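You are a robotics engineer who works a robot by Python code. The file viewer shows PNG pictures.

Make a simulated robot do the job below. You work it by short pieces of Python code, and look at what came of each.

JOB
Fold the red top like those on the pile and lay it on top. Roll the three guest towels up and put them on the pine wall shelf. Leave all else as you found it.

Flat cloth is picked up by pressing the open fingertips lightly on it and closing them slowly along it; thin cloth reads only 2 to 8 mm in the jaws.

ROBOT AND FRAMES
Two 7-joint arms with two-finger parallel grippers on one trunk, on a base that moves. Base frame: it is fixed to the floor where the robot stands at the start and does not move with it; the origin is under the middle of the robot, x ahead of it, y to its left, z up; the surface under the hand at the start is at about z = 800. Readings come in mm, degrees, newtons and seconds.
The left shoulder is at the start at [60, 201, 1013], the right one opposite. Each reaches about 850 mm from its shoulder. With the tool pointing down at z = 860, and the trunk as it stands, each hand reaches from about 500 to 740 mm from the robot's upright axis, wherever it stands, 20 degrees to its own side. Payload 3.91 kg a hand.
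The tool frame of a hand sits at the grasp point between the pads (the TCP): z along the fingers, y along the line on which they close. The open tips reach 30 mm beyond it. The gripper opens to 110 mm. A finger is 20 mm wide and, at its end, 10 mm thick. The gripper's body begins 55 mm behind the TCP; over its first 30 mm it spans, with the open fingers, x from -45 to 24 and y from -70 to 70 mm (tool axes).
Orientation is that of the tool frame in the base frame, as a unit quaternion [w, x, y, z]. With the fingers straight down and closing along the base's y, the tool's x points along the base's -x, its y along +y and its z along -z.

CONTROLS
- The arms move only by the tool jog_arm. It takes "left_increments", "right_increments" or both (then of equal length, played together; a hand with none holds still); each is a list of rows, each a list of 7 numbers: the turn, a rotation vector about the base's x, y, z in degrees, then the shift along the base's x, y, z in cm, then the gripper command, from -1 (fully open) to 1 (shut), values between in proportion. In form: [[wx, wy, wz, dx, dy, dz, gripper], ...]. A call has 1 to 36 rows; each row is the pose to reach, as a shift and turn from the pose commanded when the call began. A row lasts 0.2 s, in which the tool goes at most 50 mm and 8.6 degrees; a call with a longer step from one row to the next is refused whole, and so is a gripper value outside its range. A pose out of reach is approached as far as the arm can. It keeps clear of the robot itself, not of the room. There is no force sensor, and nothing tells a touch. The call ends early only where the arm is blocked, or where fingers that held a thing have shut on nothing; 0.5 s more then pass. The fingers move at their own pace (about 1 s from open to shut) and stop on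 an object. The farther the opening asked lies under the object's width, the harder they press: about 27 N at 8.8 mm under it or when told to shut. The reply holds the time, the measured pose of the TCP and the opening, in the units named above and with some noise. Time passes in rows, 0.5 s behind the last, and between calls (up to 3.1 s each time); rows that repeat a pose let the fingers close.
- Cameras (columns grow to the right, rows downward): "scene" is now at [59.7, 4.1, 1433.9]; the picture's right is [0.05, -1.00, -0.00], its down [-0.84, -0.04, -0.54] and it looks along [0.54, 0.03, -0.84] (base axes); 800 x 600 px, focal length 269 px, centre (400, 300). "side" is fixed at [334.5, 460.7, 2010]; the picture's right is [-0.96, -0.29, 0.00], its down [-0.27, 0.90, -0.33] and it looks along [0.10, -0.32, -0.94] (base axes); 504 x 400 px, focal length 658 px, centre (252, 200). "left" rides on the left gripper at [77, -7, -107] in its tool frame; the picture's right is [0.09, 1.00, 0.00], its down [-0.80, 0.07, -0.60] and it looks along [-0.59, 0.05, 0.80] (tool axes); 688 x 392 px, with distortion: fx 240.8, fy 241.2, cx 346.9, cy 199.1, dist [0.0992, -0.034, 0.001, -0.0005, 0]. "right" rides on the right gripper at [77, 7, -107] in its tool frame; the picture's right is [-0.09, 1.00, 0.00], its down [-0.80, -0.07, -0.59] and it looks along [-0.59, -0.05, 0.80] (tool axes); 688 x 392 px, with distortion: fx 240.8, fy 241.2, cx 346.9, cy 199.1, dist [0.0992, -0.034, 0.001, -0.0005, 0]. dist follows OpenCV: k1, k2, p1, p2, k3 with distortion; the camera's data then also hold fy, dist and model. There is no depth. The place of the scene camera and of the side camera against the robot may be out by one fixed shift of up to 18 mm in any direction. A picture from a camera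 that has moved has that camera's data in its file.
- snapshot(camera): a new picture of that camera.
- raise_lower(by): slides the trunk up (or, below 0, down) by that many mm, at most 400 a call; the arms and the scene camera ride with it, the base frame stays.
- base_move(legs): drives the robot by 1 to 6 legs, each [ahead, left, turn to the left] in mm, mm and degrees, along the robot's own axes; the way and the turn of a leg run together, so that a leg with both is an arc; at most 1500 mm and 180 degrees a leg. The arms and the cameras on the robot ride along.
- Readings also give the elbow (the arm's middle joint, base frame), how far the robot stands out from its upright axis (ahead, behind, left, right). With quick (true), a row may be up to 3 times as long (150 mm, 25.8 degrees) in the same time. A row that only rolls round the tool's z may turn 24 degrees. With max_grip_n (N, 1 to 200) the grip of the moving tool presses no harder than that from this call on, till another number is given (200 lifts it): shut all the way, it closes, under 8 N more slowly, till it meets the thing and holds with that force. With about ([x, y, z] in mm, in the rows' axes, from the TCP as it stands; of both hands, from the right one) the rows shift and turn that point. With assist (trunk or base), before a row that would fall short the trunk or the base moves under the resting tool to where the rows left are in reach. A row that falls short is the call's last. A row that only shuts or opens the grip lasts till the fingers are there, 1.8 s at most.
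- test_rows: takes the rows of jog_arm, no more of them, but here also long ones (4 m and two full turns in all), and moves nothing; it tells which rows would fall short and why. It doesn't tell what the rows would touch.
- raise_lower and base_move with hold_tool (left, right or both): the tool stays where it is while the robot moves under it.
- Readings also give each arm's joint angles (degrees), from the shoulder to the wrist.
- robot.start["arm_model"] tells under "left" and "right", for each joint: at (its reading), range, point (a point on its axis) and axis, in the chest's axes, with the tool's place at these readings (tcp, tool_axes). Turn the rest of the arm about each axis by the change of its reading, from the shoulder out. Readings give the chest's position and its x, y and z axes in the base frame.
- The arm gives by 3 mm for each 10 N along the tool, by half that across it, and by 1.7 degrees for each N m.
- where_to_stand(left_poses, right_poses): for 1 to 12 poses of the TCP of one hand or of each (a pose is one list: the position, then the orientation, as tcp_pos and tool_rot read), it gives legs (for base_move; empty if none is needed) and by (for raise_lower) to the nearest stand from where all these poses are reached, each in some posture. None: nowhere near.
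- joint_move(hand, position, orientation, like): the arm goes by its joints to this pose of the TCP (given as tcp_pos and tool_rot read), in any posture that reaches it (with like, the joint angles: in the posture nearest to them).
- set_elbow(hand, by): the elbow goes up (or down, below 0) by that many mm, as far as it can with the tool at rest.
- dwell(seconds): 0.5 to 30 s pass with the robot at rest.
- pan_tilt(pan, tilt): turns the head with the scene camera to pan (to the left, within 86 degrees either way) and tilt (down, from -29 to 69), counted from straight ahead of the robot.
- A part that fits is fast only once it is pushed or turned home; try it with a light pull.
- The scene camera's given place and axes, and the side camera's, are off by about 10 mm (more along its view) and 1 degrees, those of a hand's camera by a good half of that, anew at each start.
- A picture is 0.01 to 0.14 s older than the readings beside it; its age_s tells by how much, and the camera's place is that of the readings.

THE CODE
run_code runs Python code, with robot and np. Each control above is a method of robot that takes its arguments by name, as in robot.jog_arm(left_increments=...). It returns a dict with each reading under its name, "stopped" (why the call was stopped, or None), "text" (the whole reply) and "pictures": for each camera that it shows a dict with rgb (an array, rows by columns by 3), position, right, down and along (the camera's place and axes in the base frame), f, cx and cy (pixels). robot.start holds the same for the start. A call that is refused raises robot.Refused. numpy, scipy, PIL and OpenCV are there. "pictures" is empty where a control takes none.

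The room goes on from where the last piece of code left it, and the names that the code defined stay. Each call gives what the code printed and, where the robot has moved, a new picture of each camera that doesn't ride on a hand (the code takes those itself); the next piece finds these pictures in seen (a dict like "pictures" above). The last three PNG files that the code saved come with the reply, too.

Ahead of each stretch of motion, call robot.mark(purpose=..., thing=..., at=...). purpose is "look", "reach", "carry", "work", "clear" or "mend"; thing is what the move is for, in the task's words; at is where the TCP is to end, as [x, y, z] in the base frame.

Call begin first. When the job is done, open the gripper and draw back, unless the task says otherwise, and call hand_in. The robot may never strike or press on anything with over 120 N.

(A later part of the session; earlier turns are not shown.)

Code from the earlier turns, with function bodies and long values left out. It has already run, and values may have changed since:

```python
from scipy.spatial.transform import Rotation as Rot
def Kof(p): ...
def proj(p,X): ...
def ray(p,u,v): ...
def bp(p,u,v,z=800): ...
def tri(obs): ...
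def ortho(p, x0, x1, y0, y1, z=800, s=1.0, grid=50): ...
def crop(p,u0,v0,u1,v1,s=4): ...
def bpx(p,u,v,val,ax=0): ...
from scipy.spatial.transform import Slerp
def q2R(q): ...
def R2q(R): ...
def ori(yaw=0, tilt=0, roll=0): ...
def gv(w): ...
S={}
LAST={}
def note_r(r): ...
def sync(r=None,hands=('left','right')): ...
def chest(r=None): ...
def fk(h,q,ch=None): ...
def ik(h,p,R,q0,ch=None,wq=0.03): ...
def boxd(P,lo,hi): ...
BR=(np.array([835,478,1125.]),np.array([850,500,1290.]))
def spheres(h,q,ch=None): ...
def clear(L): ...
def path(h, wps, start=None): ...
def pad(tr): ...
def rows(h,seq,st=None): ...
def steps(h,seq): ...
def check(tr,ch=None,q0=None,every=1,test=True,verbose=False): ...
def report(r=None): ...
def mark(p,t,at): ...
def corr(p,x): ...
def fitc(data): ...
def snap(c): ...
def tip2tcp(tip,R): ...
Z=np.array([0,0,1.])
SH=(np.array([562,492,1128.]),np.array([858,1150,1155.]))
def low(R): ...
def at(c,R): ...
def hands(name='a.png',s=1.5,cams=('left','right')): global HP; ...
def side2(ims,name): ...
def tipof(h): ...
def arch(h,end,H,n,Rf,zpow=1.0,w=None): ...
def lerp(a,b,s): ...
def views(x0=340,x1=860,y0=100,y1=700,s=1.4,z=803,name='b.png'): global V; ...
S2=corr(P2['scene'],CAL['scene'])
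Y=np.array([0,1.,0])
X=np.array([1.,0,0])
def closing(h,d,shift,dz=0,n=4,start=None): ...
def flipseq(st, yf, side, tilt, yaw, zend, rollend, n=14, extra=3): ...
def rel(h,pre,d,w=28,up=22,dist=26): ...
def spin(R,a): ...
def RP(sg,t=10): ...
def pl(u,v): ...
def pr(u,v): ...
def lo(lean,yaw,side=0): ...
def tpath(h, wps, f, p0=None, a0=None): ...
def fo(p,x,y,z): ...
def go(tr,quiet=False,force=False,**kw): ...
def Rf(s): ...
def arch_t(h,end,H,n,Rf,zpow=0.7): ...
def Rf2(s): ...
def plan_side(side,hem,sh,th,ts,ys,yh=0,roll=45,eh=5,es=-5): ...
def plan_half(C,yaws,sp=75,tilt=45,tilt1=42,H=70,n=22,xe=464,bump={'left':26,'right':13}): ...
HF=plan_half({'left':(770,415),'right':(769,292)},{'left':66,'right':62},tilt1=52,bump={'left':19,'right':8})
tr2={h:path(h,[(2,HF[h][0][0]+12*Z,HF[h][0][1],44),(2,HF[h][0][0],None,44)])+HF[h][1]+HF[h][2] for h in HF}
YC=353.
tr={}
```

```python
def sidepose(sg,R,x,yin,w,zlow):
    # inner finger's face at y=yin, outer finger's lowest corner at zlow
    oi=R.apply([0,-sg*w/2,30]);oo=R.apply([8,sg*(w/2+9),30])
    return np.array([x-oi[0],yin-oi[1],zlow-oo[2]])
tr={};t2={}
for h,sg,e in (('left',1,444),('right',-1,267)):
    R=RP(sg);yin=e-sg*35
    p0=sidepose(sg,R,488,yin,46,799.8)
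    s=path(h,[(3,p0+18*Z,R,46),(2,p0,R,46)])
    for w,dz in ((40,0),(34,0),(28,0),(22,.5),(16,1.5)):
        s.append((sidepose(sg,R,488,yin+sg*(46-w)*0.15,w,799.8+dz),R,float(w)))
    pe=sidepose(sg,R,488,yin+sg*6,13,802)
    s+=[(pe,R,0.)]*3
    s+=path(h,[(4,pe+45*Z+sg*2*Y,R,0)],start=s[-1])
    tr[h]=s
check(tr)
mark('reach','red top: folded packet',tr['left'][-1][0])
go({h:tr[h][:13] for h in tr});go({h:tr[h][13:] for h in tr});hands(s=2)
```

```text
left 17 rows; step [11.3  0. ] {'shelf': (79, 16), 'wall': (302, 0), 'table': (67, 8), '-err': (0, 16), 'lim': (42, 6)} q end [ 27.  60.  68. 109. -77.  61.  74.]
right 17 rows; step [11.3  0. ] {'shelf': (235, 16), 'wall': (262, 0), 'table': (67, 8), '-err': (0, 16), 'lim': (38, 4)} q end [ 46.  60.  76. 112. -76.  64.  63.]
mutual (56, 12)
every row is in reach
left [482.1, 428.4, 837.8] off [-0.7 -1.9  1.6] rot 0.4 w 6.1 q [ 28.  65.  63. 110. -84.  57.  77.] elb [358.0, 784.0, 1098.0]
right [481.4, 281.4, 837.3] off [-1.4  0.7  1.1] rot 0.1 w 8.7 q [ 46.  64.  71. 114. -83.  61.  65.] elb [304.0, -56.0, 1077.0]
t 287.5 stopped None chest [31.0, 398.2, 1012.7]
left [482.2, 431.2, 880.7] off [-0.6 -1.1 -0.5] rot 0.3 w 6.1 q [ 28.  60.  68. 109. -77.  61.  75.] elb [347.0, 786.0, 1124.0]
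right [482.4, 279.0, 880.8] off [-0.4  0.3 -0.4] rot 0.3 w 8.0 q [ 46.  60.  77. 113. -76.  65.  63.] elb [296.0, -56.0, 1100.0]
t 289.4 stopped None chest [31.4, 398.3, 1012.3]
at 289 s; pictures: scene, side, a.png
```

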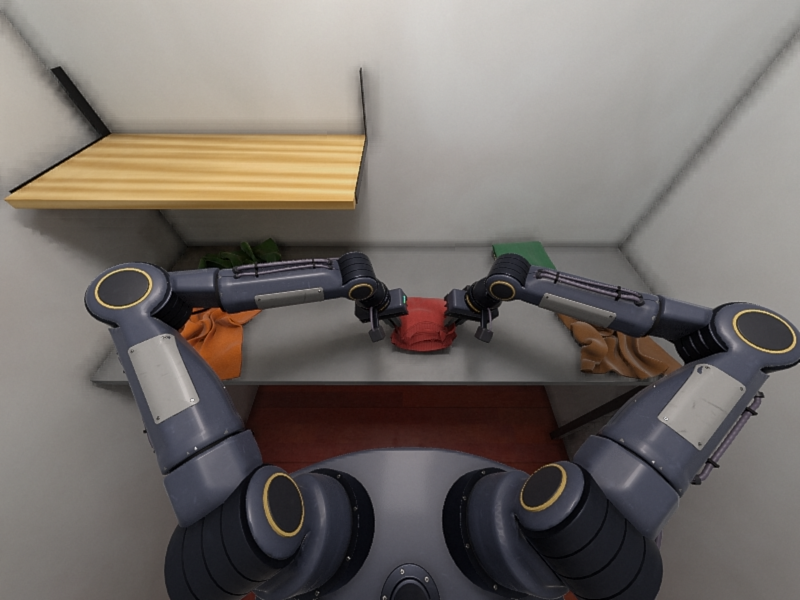

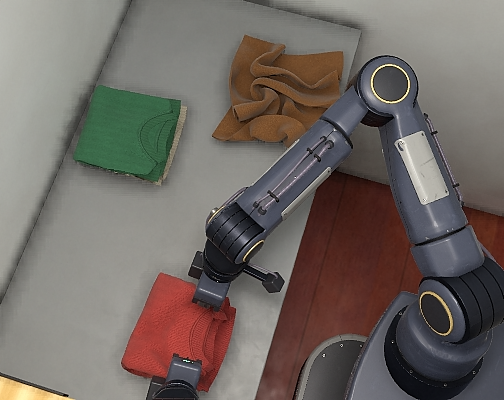

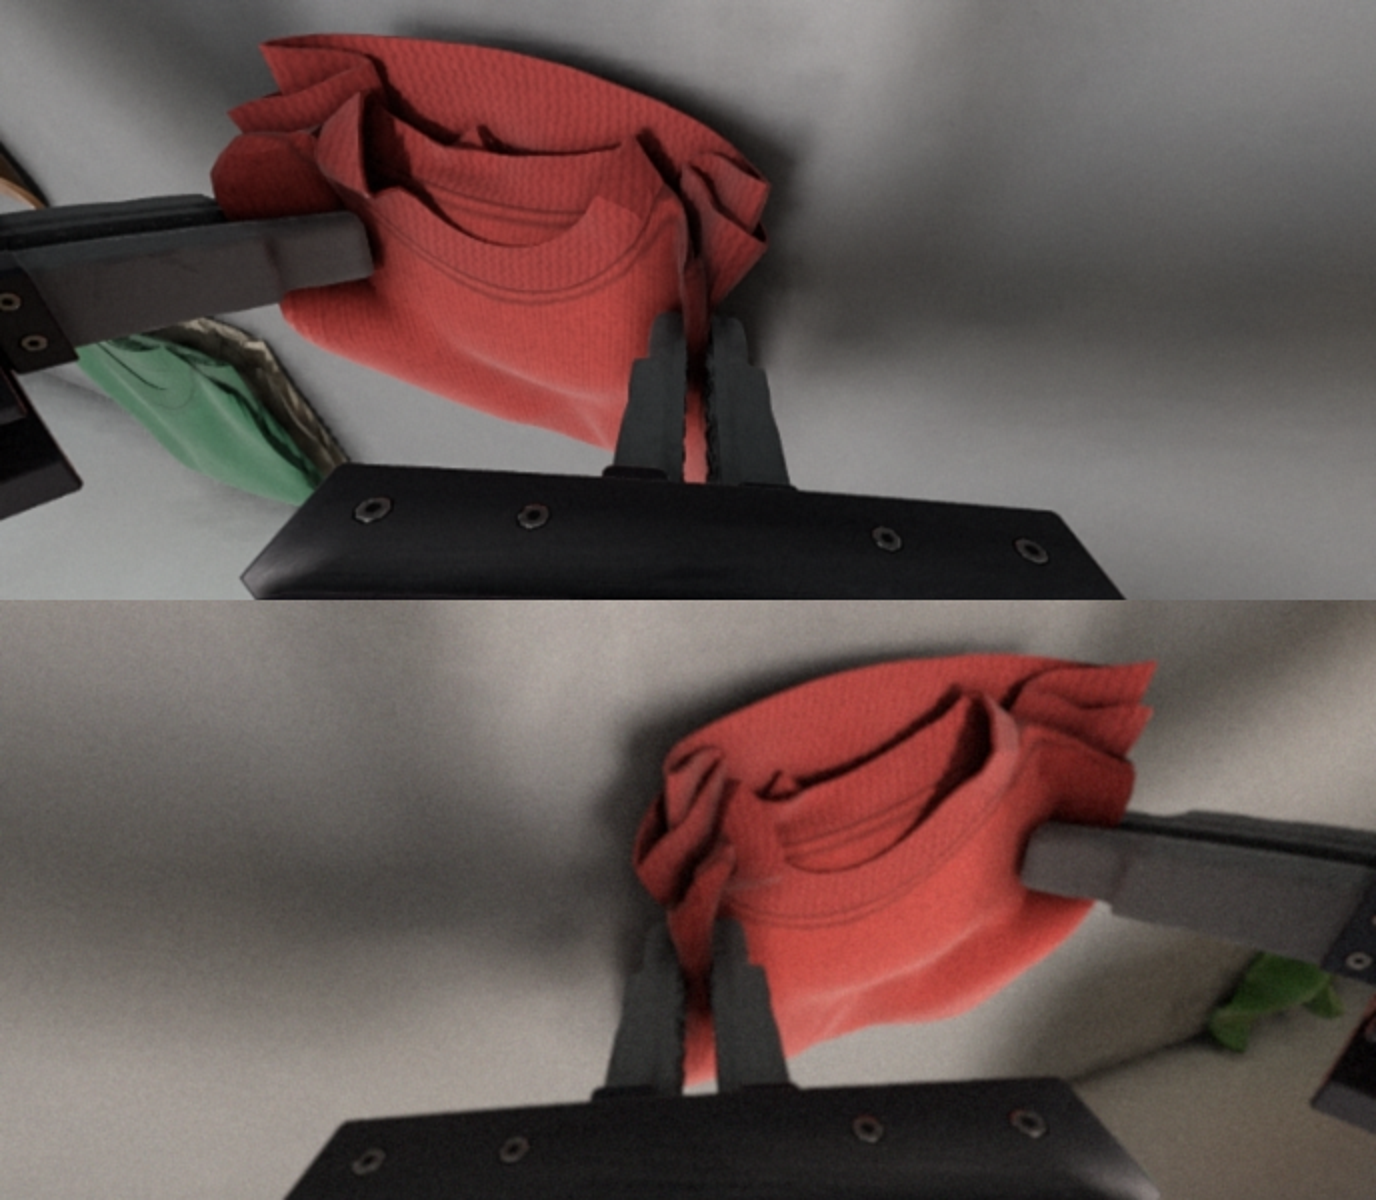

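```python
def clear(L):
    P,r=L[:,:3],L[:,3]
    return dict(shelf=min((boxd(P,*SH)-r).min(),(boxd(P,*BR)-r).min()),wall=(856-P[:,0]-r).min(),sidewall=min((P[:,1]+368-r).min(),(1160-P[:,1]-r).min()),
                table=(boxd(P,np.array([358,-400,770.]),np.array([860,1200,800.]))-r).min())
BR=(np.array([842,488,1125.]),np.array([860,510,1292.]))
print(bp(S2,716,381),bp(S2,622,246),bp(S2,93,381))
gw=(tipof('left')[1]-tipof('right')[1])/2;print(gw)
lift={h:path(h,[(7,S[h][0]+np.array([55,-30,105]),RP(sg,22),0)]) for h,sg in (('left',1),('right',-1))}
q=check(lift)
c0,C0=chest();dB=np.array([30,-200,0.])
def Rz(a): return Rot.from_euler('z',a,degrees=True)
def hold(c,sg,t,yaw=4):
    R=Rz(yaw)*RP(sg,t);return tip2tcp(np.array(c,float)+Rz(yaw).apply([0,sg*gw,0]),R),R
tr3={h:path(h,[(11,*hold([780,15,965],sg,40),0),(5,*hold([755,13,900],sg,34),0),(5,*hold([710,10,843],sg,22),0)],start=(lift[h][-1][0]+dB,lift[h][-1][1],0)) for h,sg in (('left',1),('right',-1))}
check(tr3,q0=q,ch=(c0+dB,C0),test=False);
```

```text
[ 360.39383889 -354.93004722  800.        ] [ 856.82598185 -379.39893854  800.        ] [ 355.79478868 1154.51020039  800.        ]
67.68186735591848
left 7 rows; step [17.5  1.7] {'shelf': (49, 6), 'wall': (300, 6), 'sidewall': (318, 0), 'table': (127, 0), '-err': (0, 6), 'lim': (44, 0)} q end [ 18.  54.  72.  98. -77.  65.  75.]
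right 7 rows; step [17.5  1.7] {'shelf': (206, 6), 'wall': (300, 6), 'sidewall': (250, 4), 'table': (127, 0), '-err': (0, 6), 'lim': (40, 0)} q end [ 47.  52.  87. 104. -73.  68.  57.]
mutual (56, 6)
every row is in reach
left 21 rows; step [292.3  13.8] {'shelf': (81, 4), 'wall': (104, 9), 'sidewall': (400, 12), 'table': (95, 20), '-err': (0, 20), 'lim': (38, 20)} q end [ -3.  80.  59.  61. -89.  60.  70.]
right 21 rows; step [292.2  13.5] {'shelf': (416, 0), 'wall': (91, 11), 'sidewall': (52, 0), 'table': (95, 20), '-err': (0, 20), 'lim': (47, 20)} q end [ 46.  71.  77.  71. -77.  66.  21.]
mutual (44, 10)
at 289 s; pictures: scene, side
```

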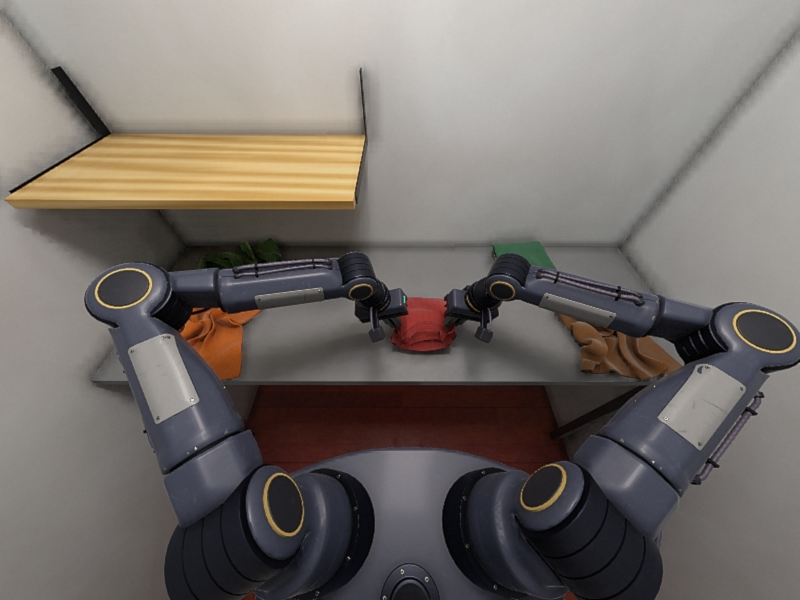

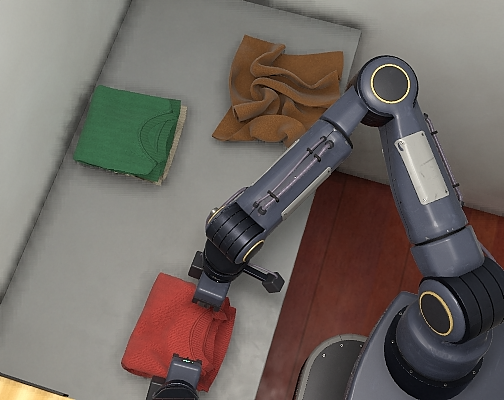

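```python
def bmove(legs,**kw):
    r=note_r(robot.base_move(legs=legs,**kw))
    if r['stopped']: print(r['text'][:800])
    sync();report();print(r['robot x, y, heading'],r['stands out']);return r
mark('carry','red top: onto the pile',[760,15,985])
go(lift,quiet=True)
bmove([[30,-200,0]])
tr={h:path(h,[(12,*hold([765,15,968],sg,40),0)]) for h,sg in (('left',1),('right',-1))}
check(tr,test=False)
go(tr);hands(s=2)
V={c:snap(c) for c in ('scene','side')};side2([crop(V['scene'],400,170,540,310,5),crop(V['side'],30,40,210,220,4)],'b.png')
```

```text
left [568.7, 201.6, 986.0] off [0. 0. 0.] rot 0.0 w 6.1 q [ 18.  54.  72.  98. -77.  66.  75.] elb [376.0, 551.0, 1172.0]
right [568.6, 50.5, 985.2] off [0. 0. 0.] rot 0.0 w 8.0 q [ 48.  52.  87. 104. -73.  68.  57.] elb [302.0, -256.0, 1141.0]
t 293.3 stopped None chest [62.3, 199.2, 1012.0]
[57.9, 198.6, 0.5] [530.0, 290.0, 420.0, 530.0]
left 12 rows; step [17.2  1.7] {'shelf': (83, 7), 'wall': (119, 11), 'sidewall': (400, 11), 'table': (199, 11), '-err': (0, 11), 'lim': (46, 11)} q end [-10.  72.  57.  57. -98.  60.  76.]
right 12 rows; step [17.8  1.4] {'shelf': (408, 0), 'wall': (106, 11), 'sidewall': (48, 3), 'table': (199, 11), '-err': (0, 11), 'lim': (48, 0)} q end [ 43.  64.  83.  71. -82.  58.  27.]
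mutual (44, 11)
left [740.5, 87.3, 989.2] off [-0.  -1.  -0.7] rot 0.2 w 6.1 q [-10.  71.  56.  57. -97.  60.  76.] elb [434.0, 390.0, 1134.0]
right [750.7, -60.3, 989.5] off [-0.3  0.6 -0.4] rot 0.3 w 8.0 q [ 43.  63.  82.  72. -81.  58.  28.] elb [342.0, -247.0, 1084.0]
t 296.5 stopped None chest [63.0, 198.6, 1012.7]
at 297 s; pictures: scene, side, a.png, b.png
```

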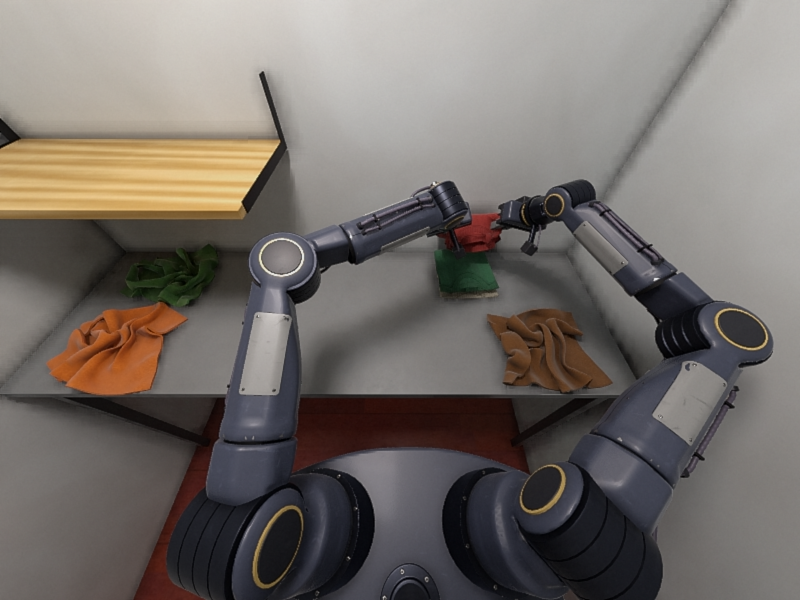

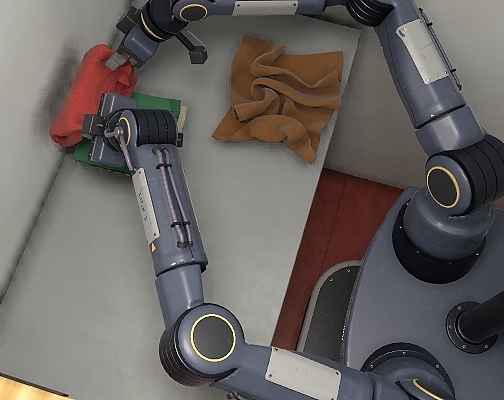

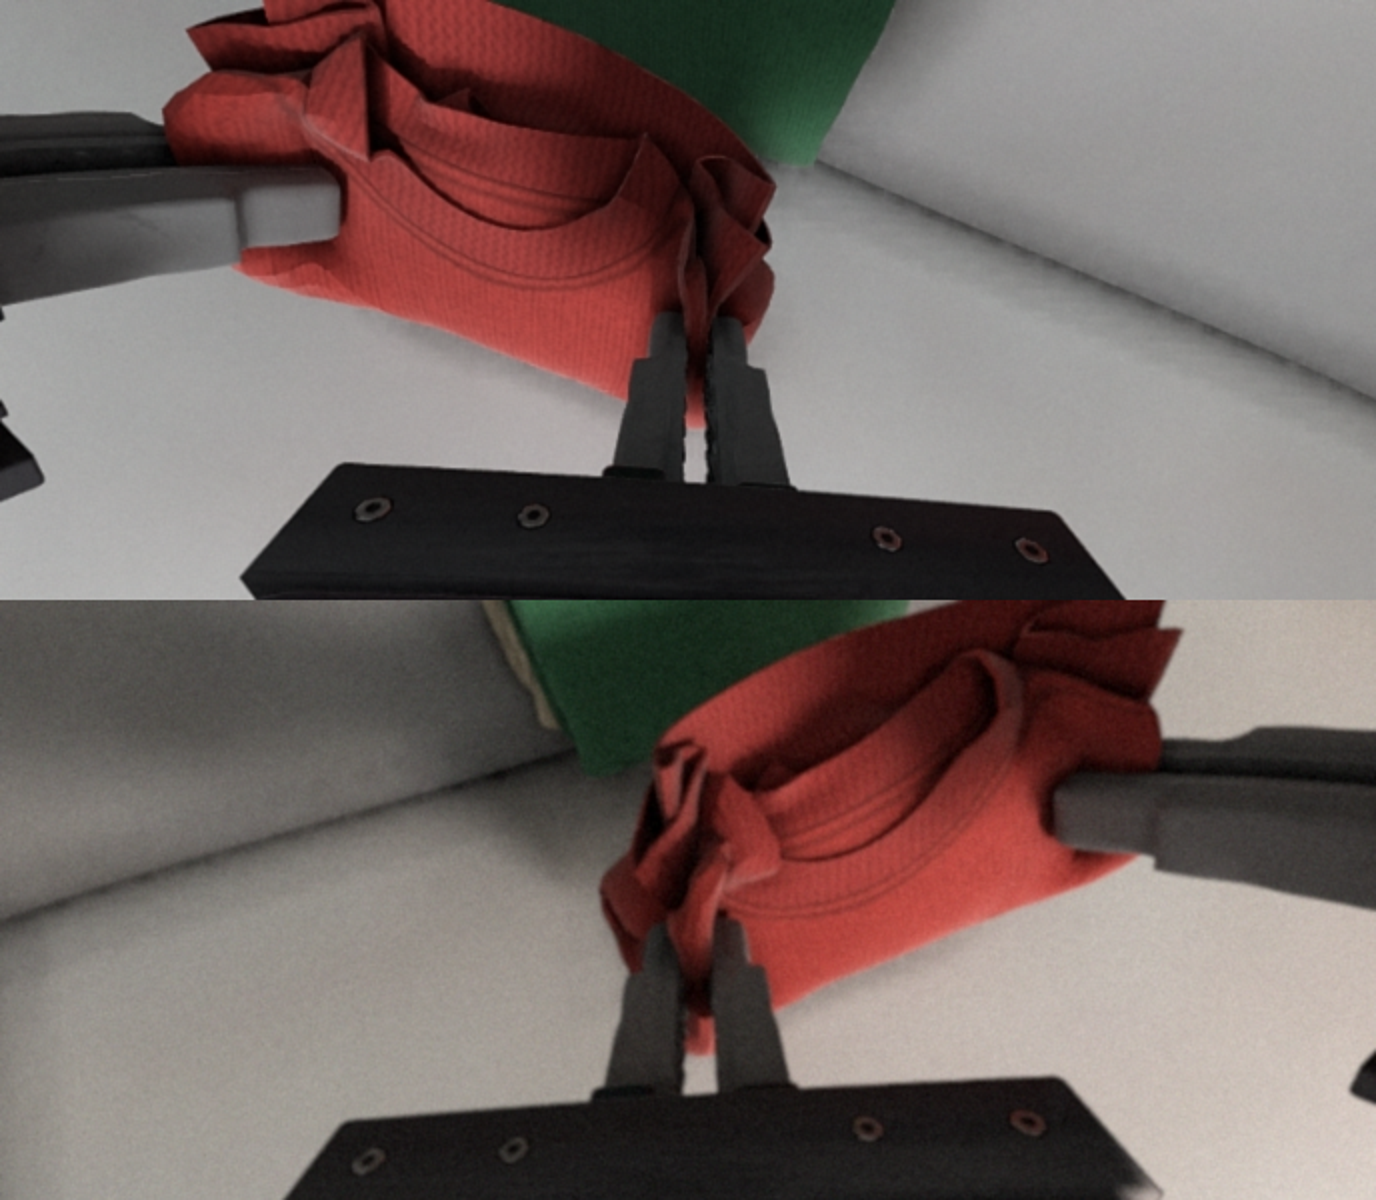

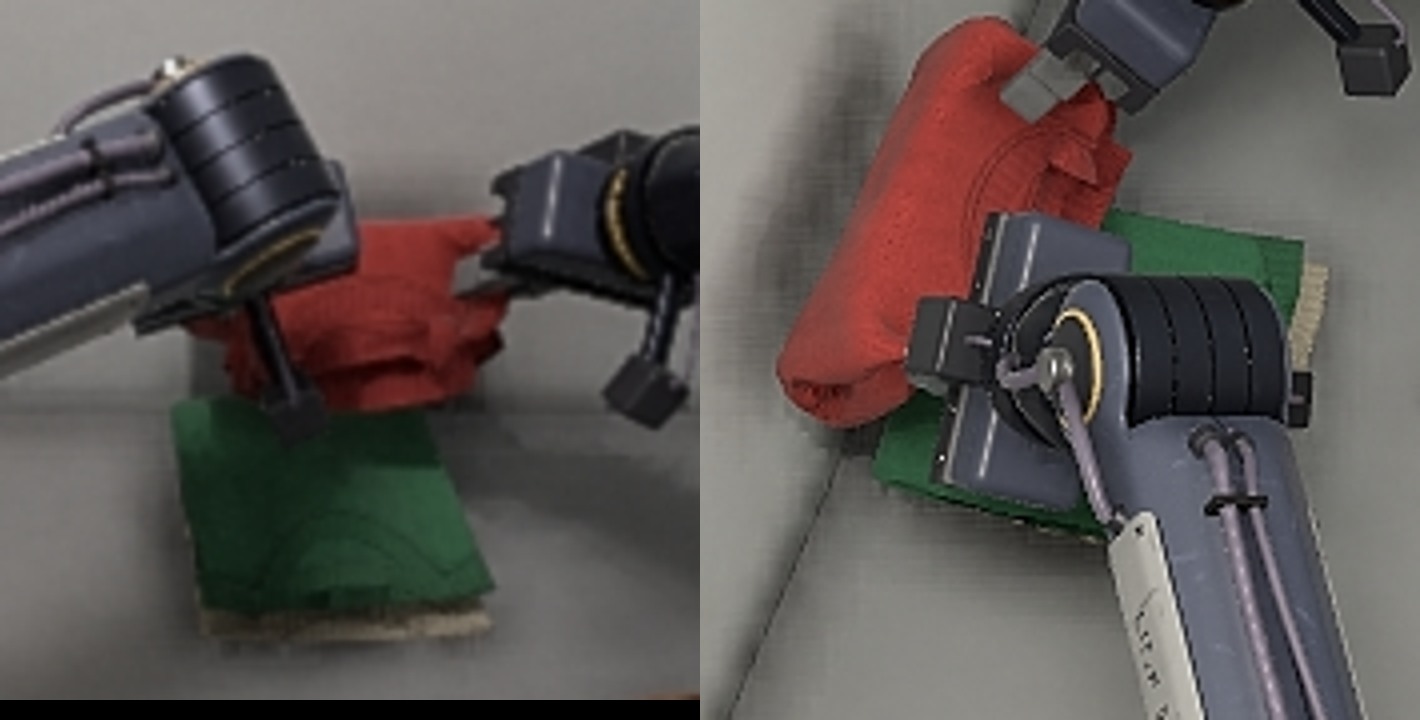

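```python
tr={h:path(h,[(3,*hold([779,17,948],sg,38),0),(3,*hold([772,16,918],sg,33),0),(4,*hold([735,13,895],sg,22),0),(4,*hold([706,11,872],sg,12),0),(4,*hold([709,11,846],sg,10),0)]) for h,sg in (('left',1),('right',-1))}
check(tr);
```

```text
left 18 rows; step [10.8  2.8] {'shelf': (96, 10), 'wall': (100, 4), 'sidewall': (401, 0), 'table': (105, 17), '-err': (0, 17), 'lim': (34, 17)} q end [ -6.  84.  64.  46. -78.  71.  54.]
right 18 rows; step [10.8  2.8] {'shelf': (509, 0), 'wall': (86, 4), 'sidewall': (66, 0), 'table': (105, 17), '-err': (0, 17), 'lim': (34, 15)} q end [ 37.  72.  76.  57. -72.  81.  14.]
mutual (44, 0)
every row is in reach
at 300 s; pictures: scene, side
```

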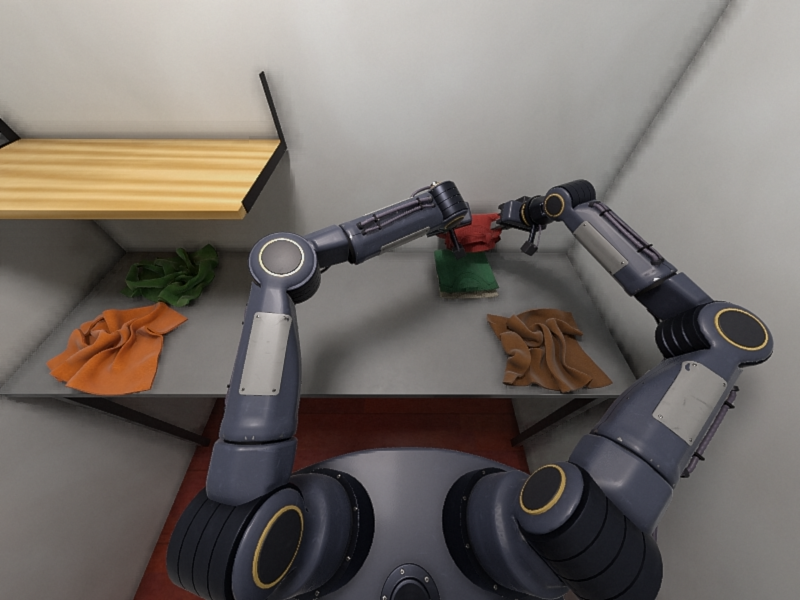

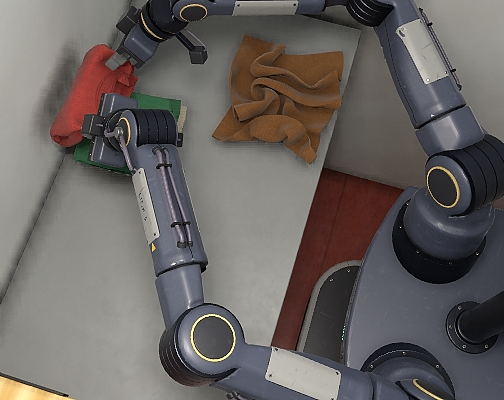

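```python
print({h:len(tr[h]) for h in tr}); print(tr['left'][0][0], tr['left'][-1][0], tr['right'][-1][0])
mark('carry','red top: onto the pile',[709,11,870]); go(tr)
hands('h.png',1.0)
views(560,900,-160,180,2.5,845,'v.png')
```

```text
{'left': 18, 'right': 18}
[748.03498387  89.37262876 984.35379775] [698.44514263  87.26103573 874.09823492] [709.1613466  -65.9878208  874.09823492]
left [697.5, 86.3, 882.7] off [-0.9 -1.   8.6] rot 1.1 w 6.5 q [ -6.  83.  64.  47. -77.  70.  54.] elb [453.0, 387.0, 1063.0]
right [707.9, -66.1, 881.9] off [-1.3 -0.1  7.8] rot 0.5 w 8.7 q [ 37.  72.  76.  57. -71.  81.  14.] elb [377.0, -220.0, 1046.0]
t 304.4 stopped None chest [60.4, 199.1, 1012.1]
at 305 s; pictures: scene, side, h.png, v.png
```

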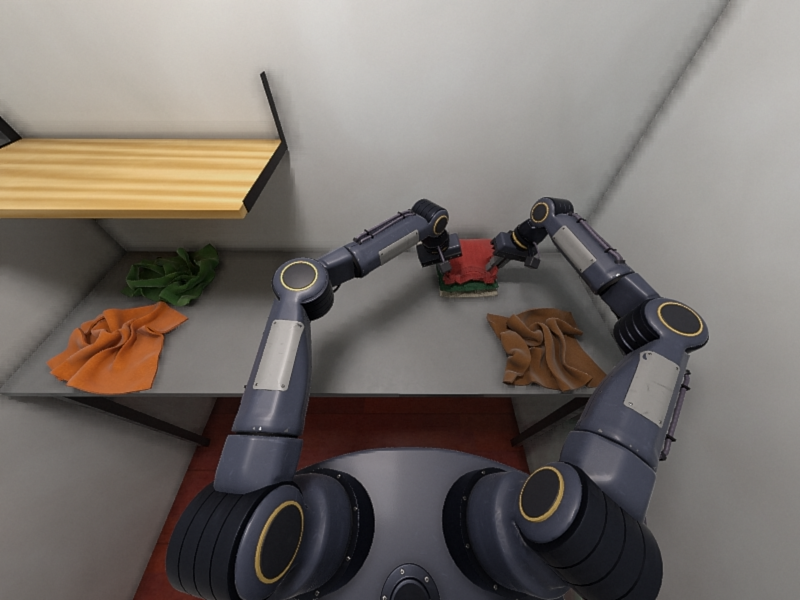

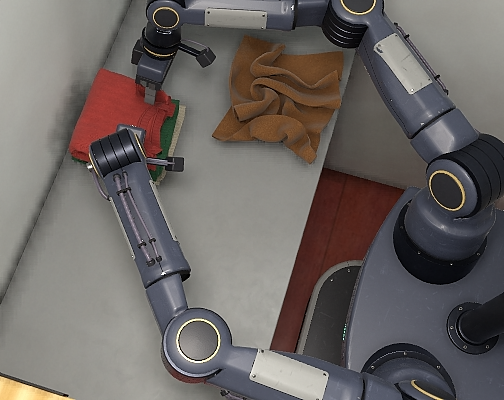

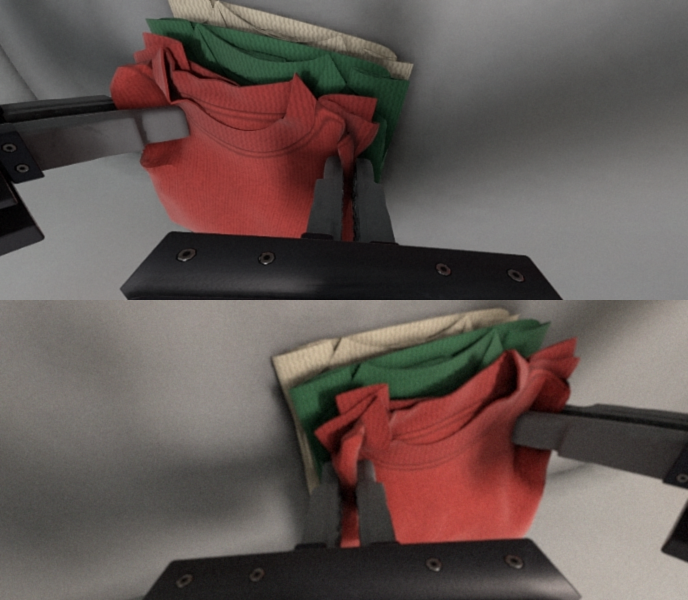

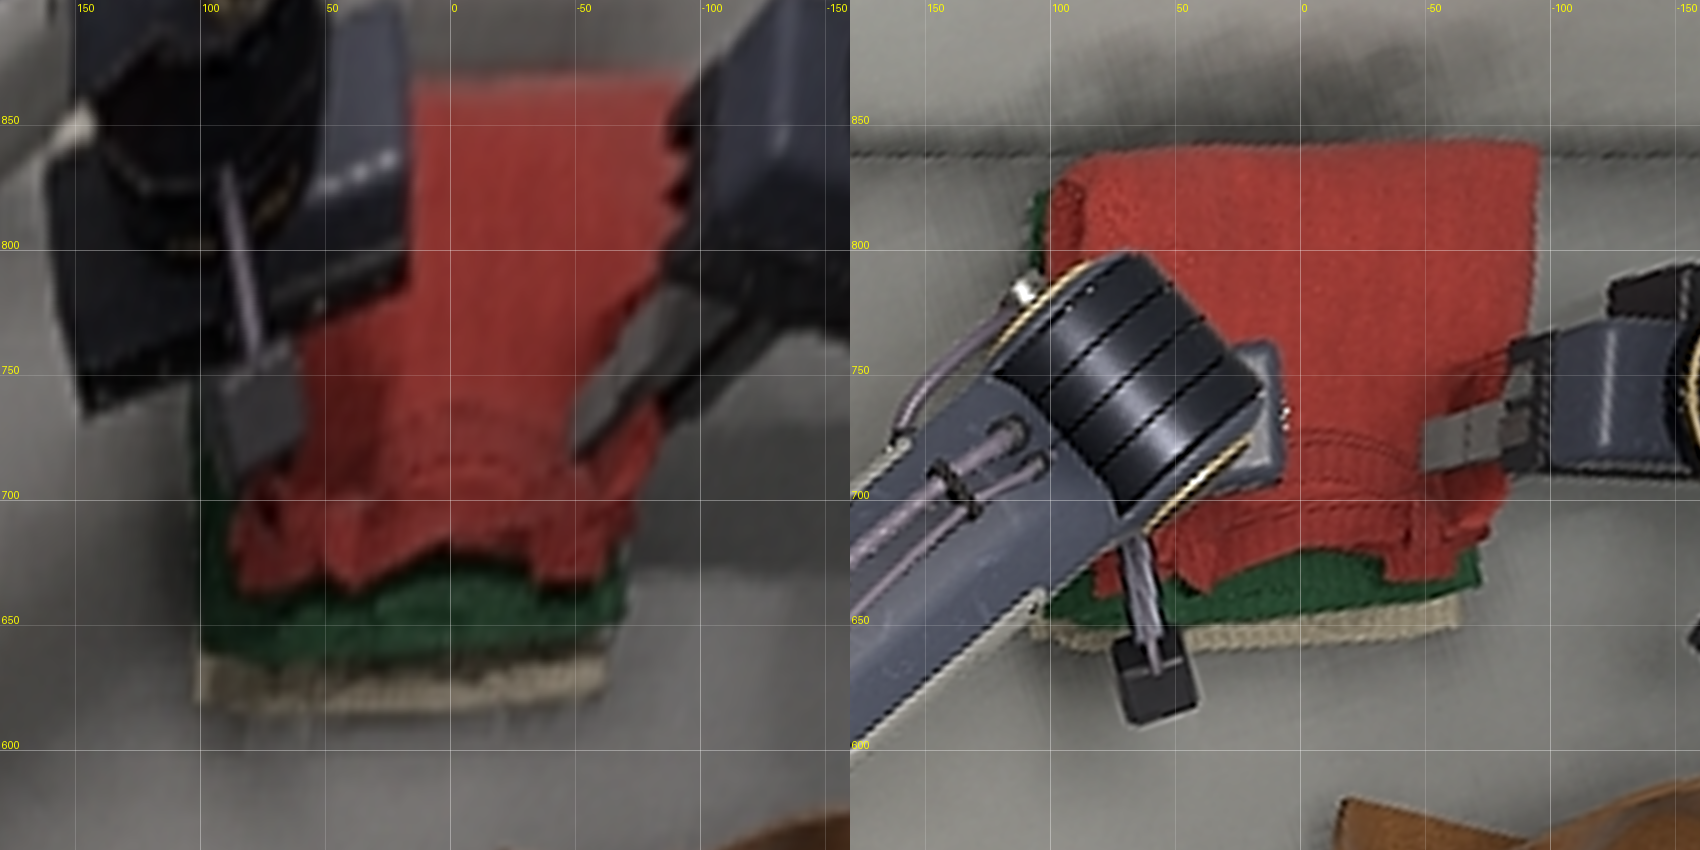

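```python
tr={}
for h,sg in (('left',1),('right',-1)):
    p,R,w=S[h]
    out=Rz(4)@np.array([0,sg,0.]) if isinstance(Rz(4),np.ndarray) else Rz(4).apply([0,sg,0.])
    up=np.array([0,0,1.]); back=np.array([-1.,0,0])
    tr[h]=path(h,[(1,p+up*9+back*2,R,0),(3,p+up*11+out*3+back*2,R,34),(1,p+up*11+out*5+back*2,R,34),(3,p+up*13+out*30+back*2,R,34),(2,p+up*50+out*48+back*10,R,34),(3,p+up*130+out*70+back*70,R,34)])
q=check(tr)
```

```text
left 13 rows; step [41.4  0. ] {'shelf': (71, 11), 'wall': (124, 3), 'sidewall': (407, 0), 'table': (114, 0), '-err': (0, 12), 'lim': (35, 0)} q end [  5.  64.  71.  70. -70.  80.  64.]
right 13 rows; step [40.8  0. ] {'shelf': (535, 1), 'wall': (108, 7), 'sidewall': (51, 12), 'table': (114, 0), '-err': (0, 12), 'lim': (22, 12)} q end [ 46.  58.  84.  60. -63.  93.  11.]
mutual (60, 0)
every row is in reach
at 307 s; pictures: scene, side
```

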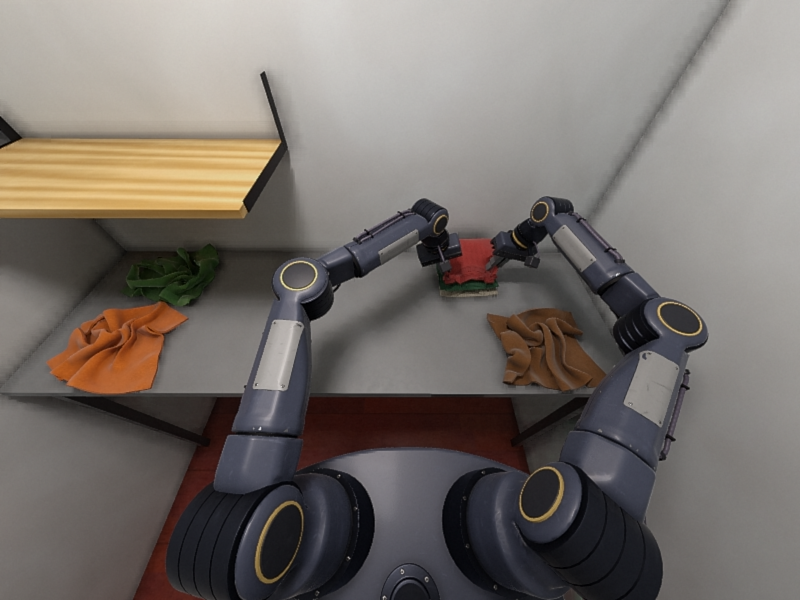

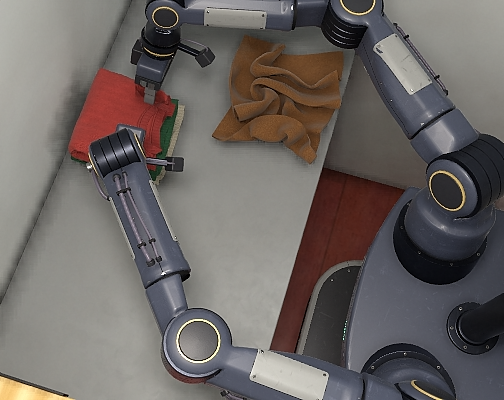

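```python
mark('clear','red top',[630,11,1004]); go(tr)
hands('h.png',1.0)
views(560,900,-160,180,2.5,850,'v.png')
```

```text
left [623.5, 158.0, 1004.2] off [-0.1  0.9  0.1] rot 0.2 w 34.2 q [  6.  64.  72.  71. -71.  80.  64.] elb [421.0, 482.0, 1140.0]
right [643.3, -134.9, 1004.7] off [-0.7  0.9  0.6] rot 0.1 w 34.2 q [ 48.  57.  86.  62. -63.  93.  12.] elb [315.0, -260.0, 1112.0]
t 310.6 stopped None chest [62.7, 198.8, 1012.2]
at 311 s; pictures: scene, side, h.png, v.png
```

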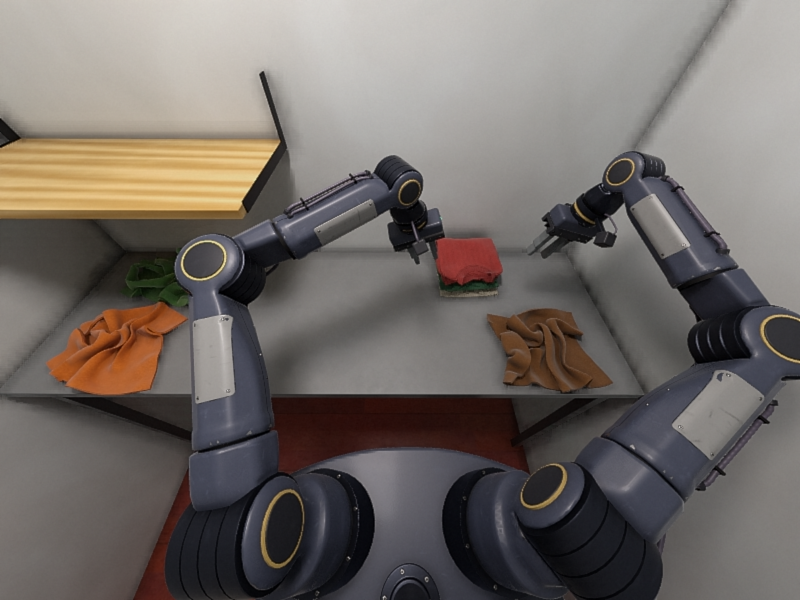

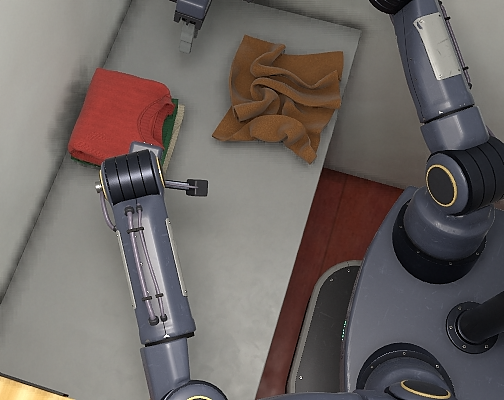

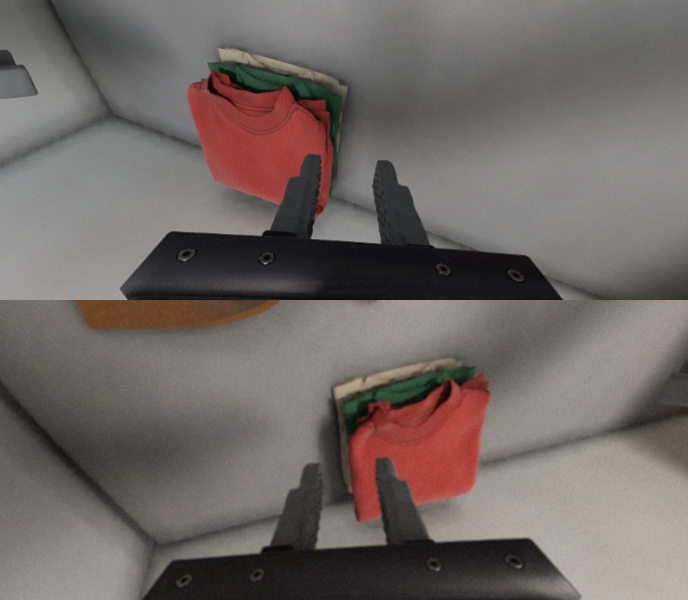

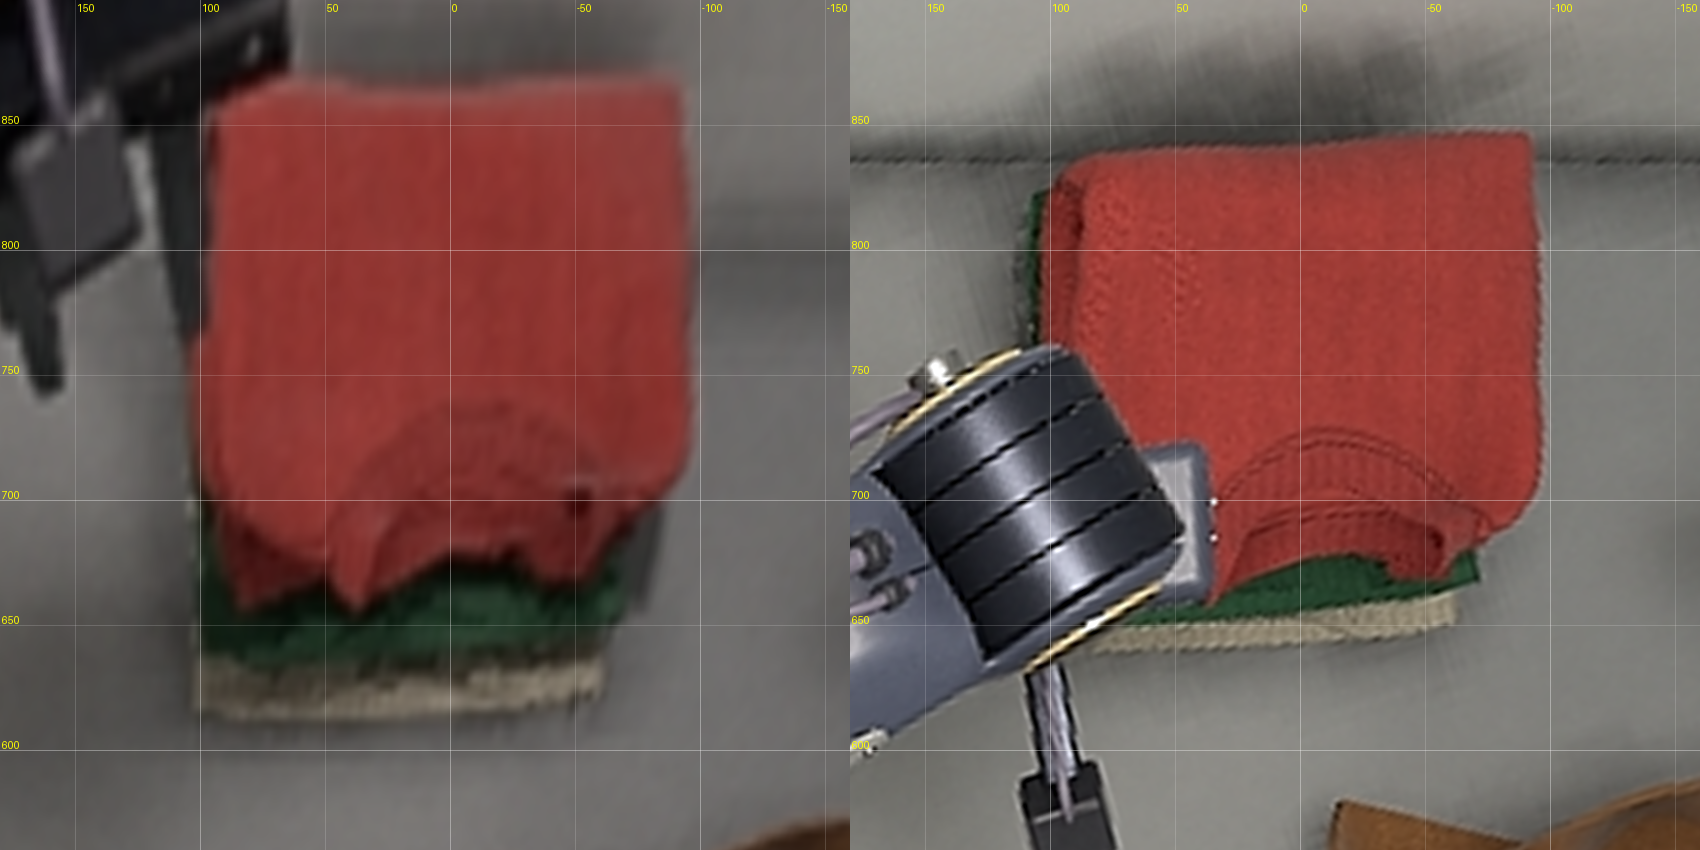

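```python
from PIL import Image
print(type(HP), HP.keys() if hasattr(HP,'keys') else len(HP)); print(type(V))
a=Image.fromarray(HP['left']['rgb'][30:230,170:370]).resize((800,800),Image.LANCZOS)
b=Image.fromarray(HP['right']['rgb'][40:240,310:510]).resize((800,800),Image.LANCZOS)
im=Image.new('RGB',(1600,800)); im.paste(a,(0,0)); im.paste(b,(800,0)); im.save('a.png')
views(320,660,-350,10,2.4,805,'v.png')
```

```text
<class 'dict'> dict_keys(['left', 'right'])
<class 'dict'>
at 311 s; pictures: a.png, v.png
```

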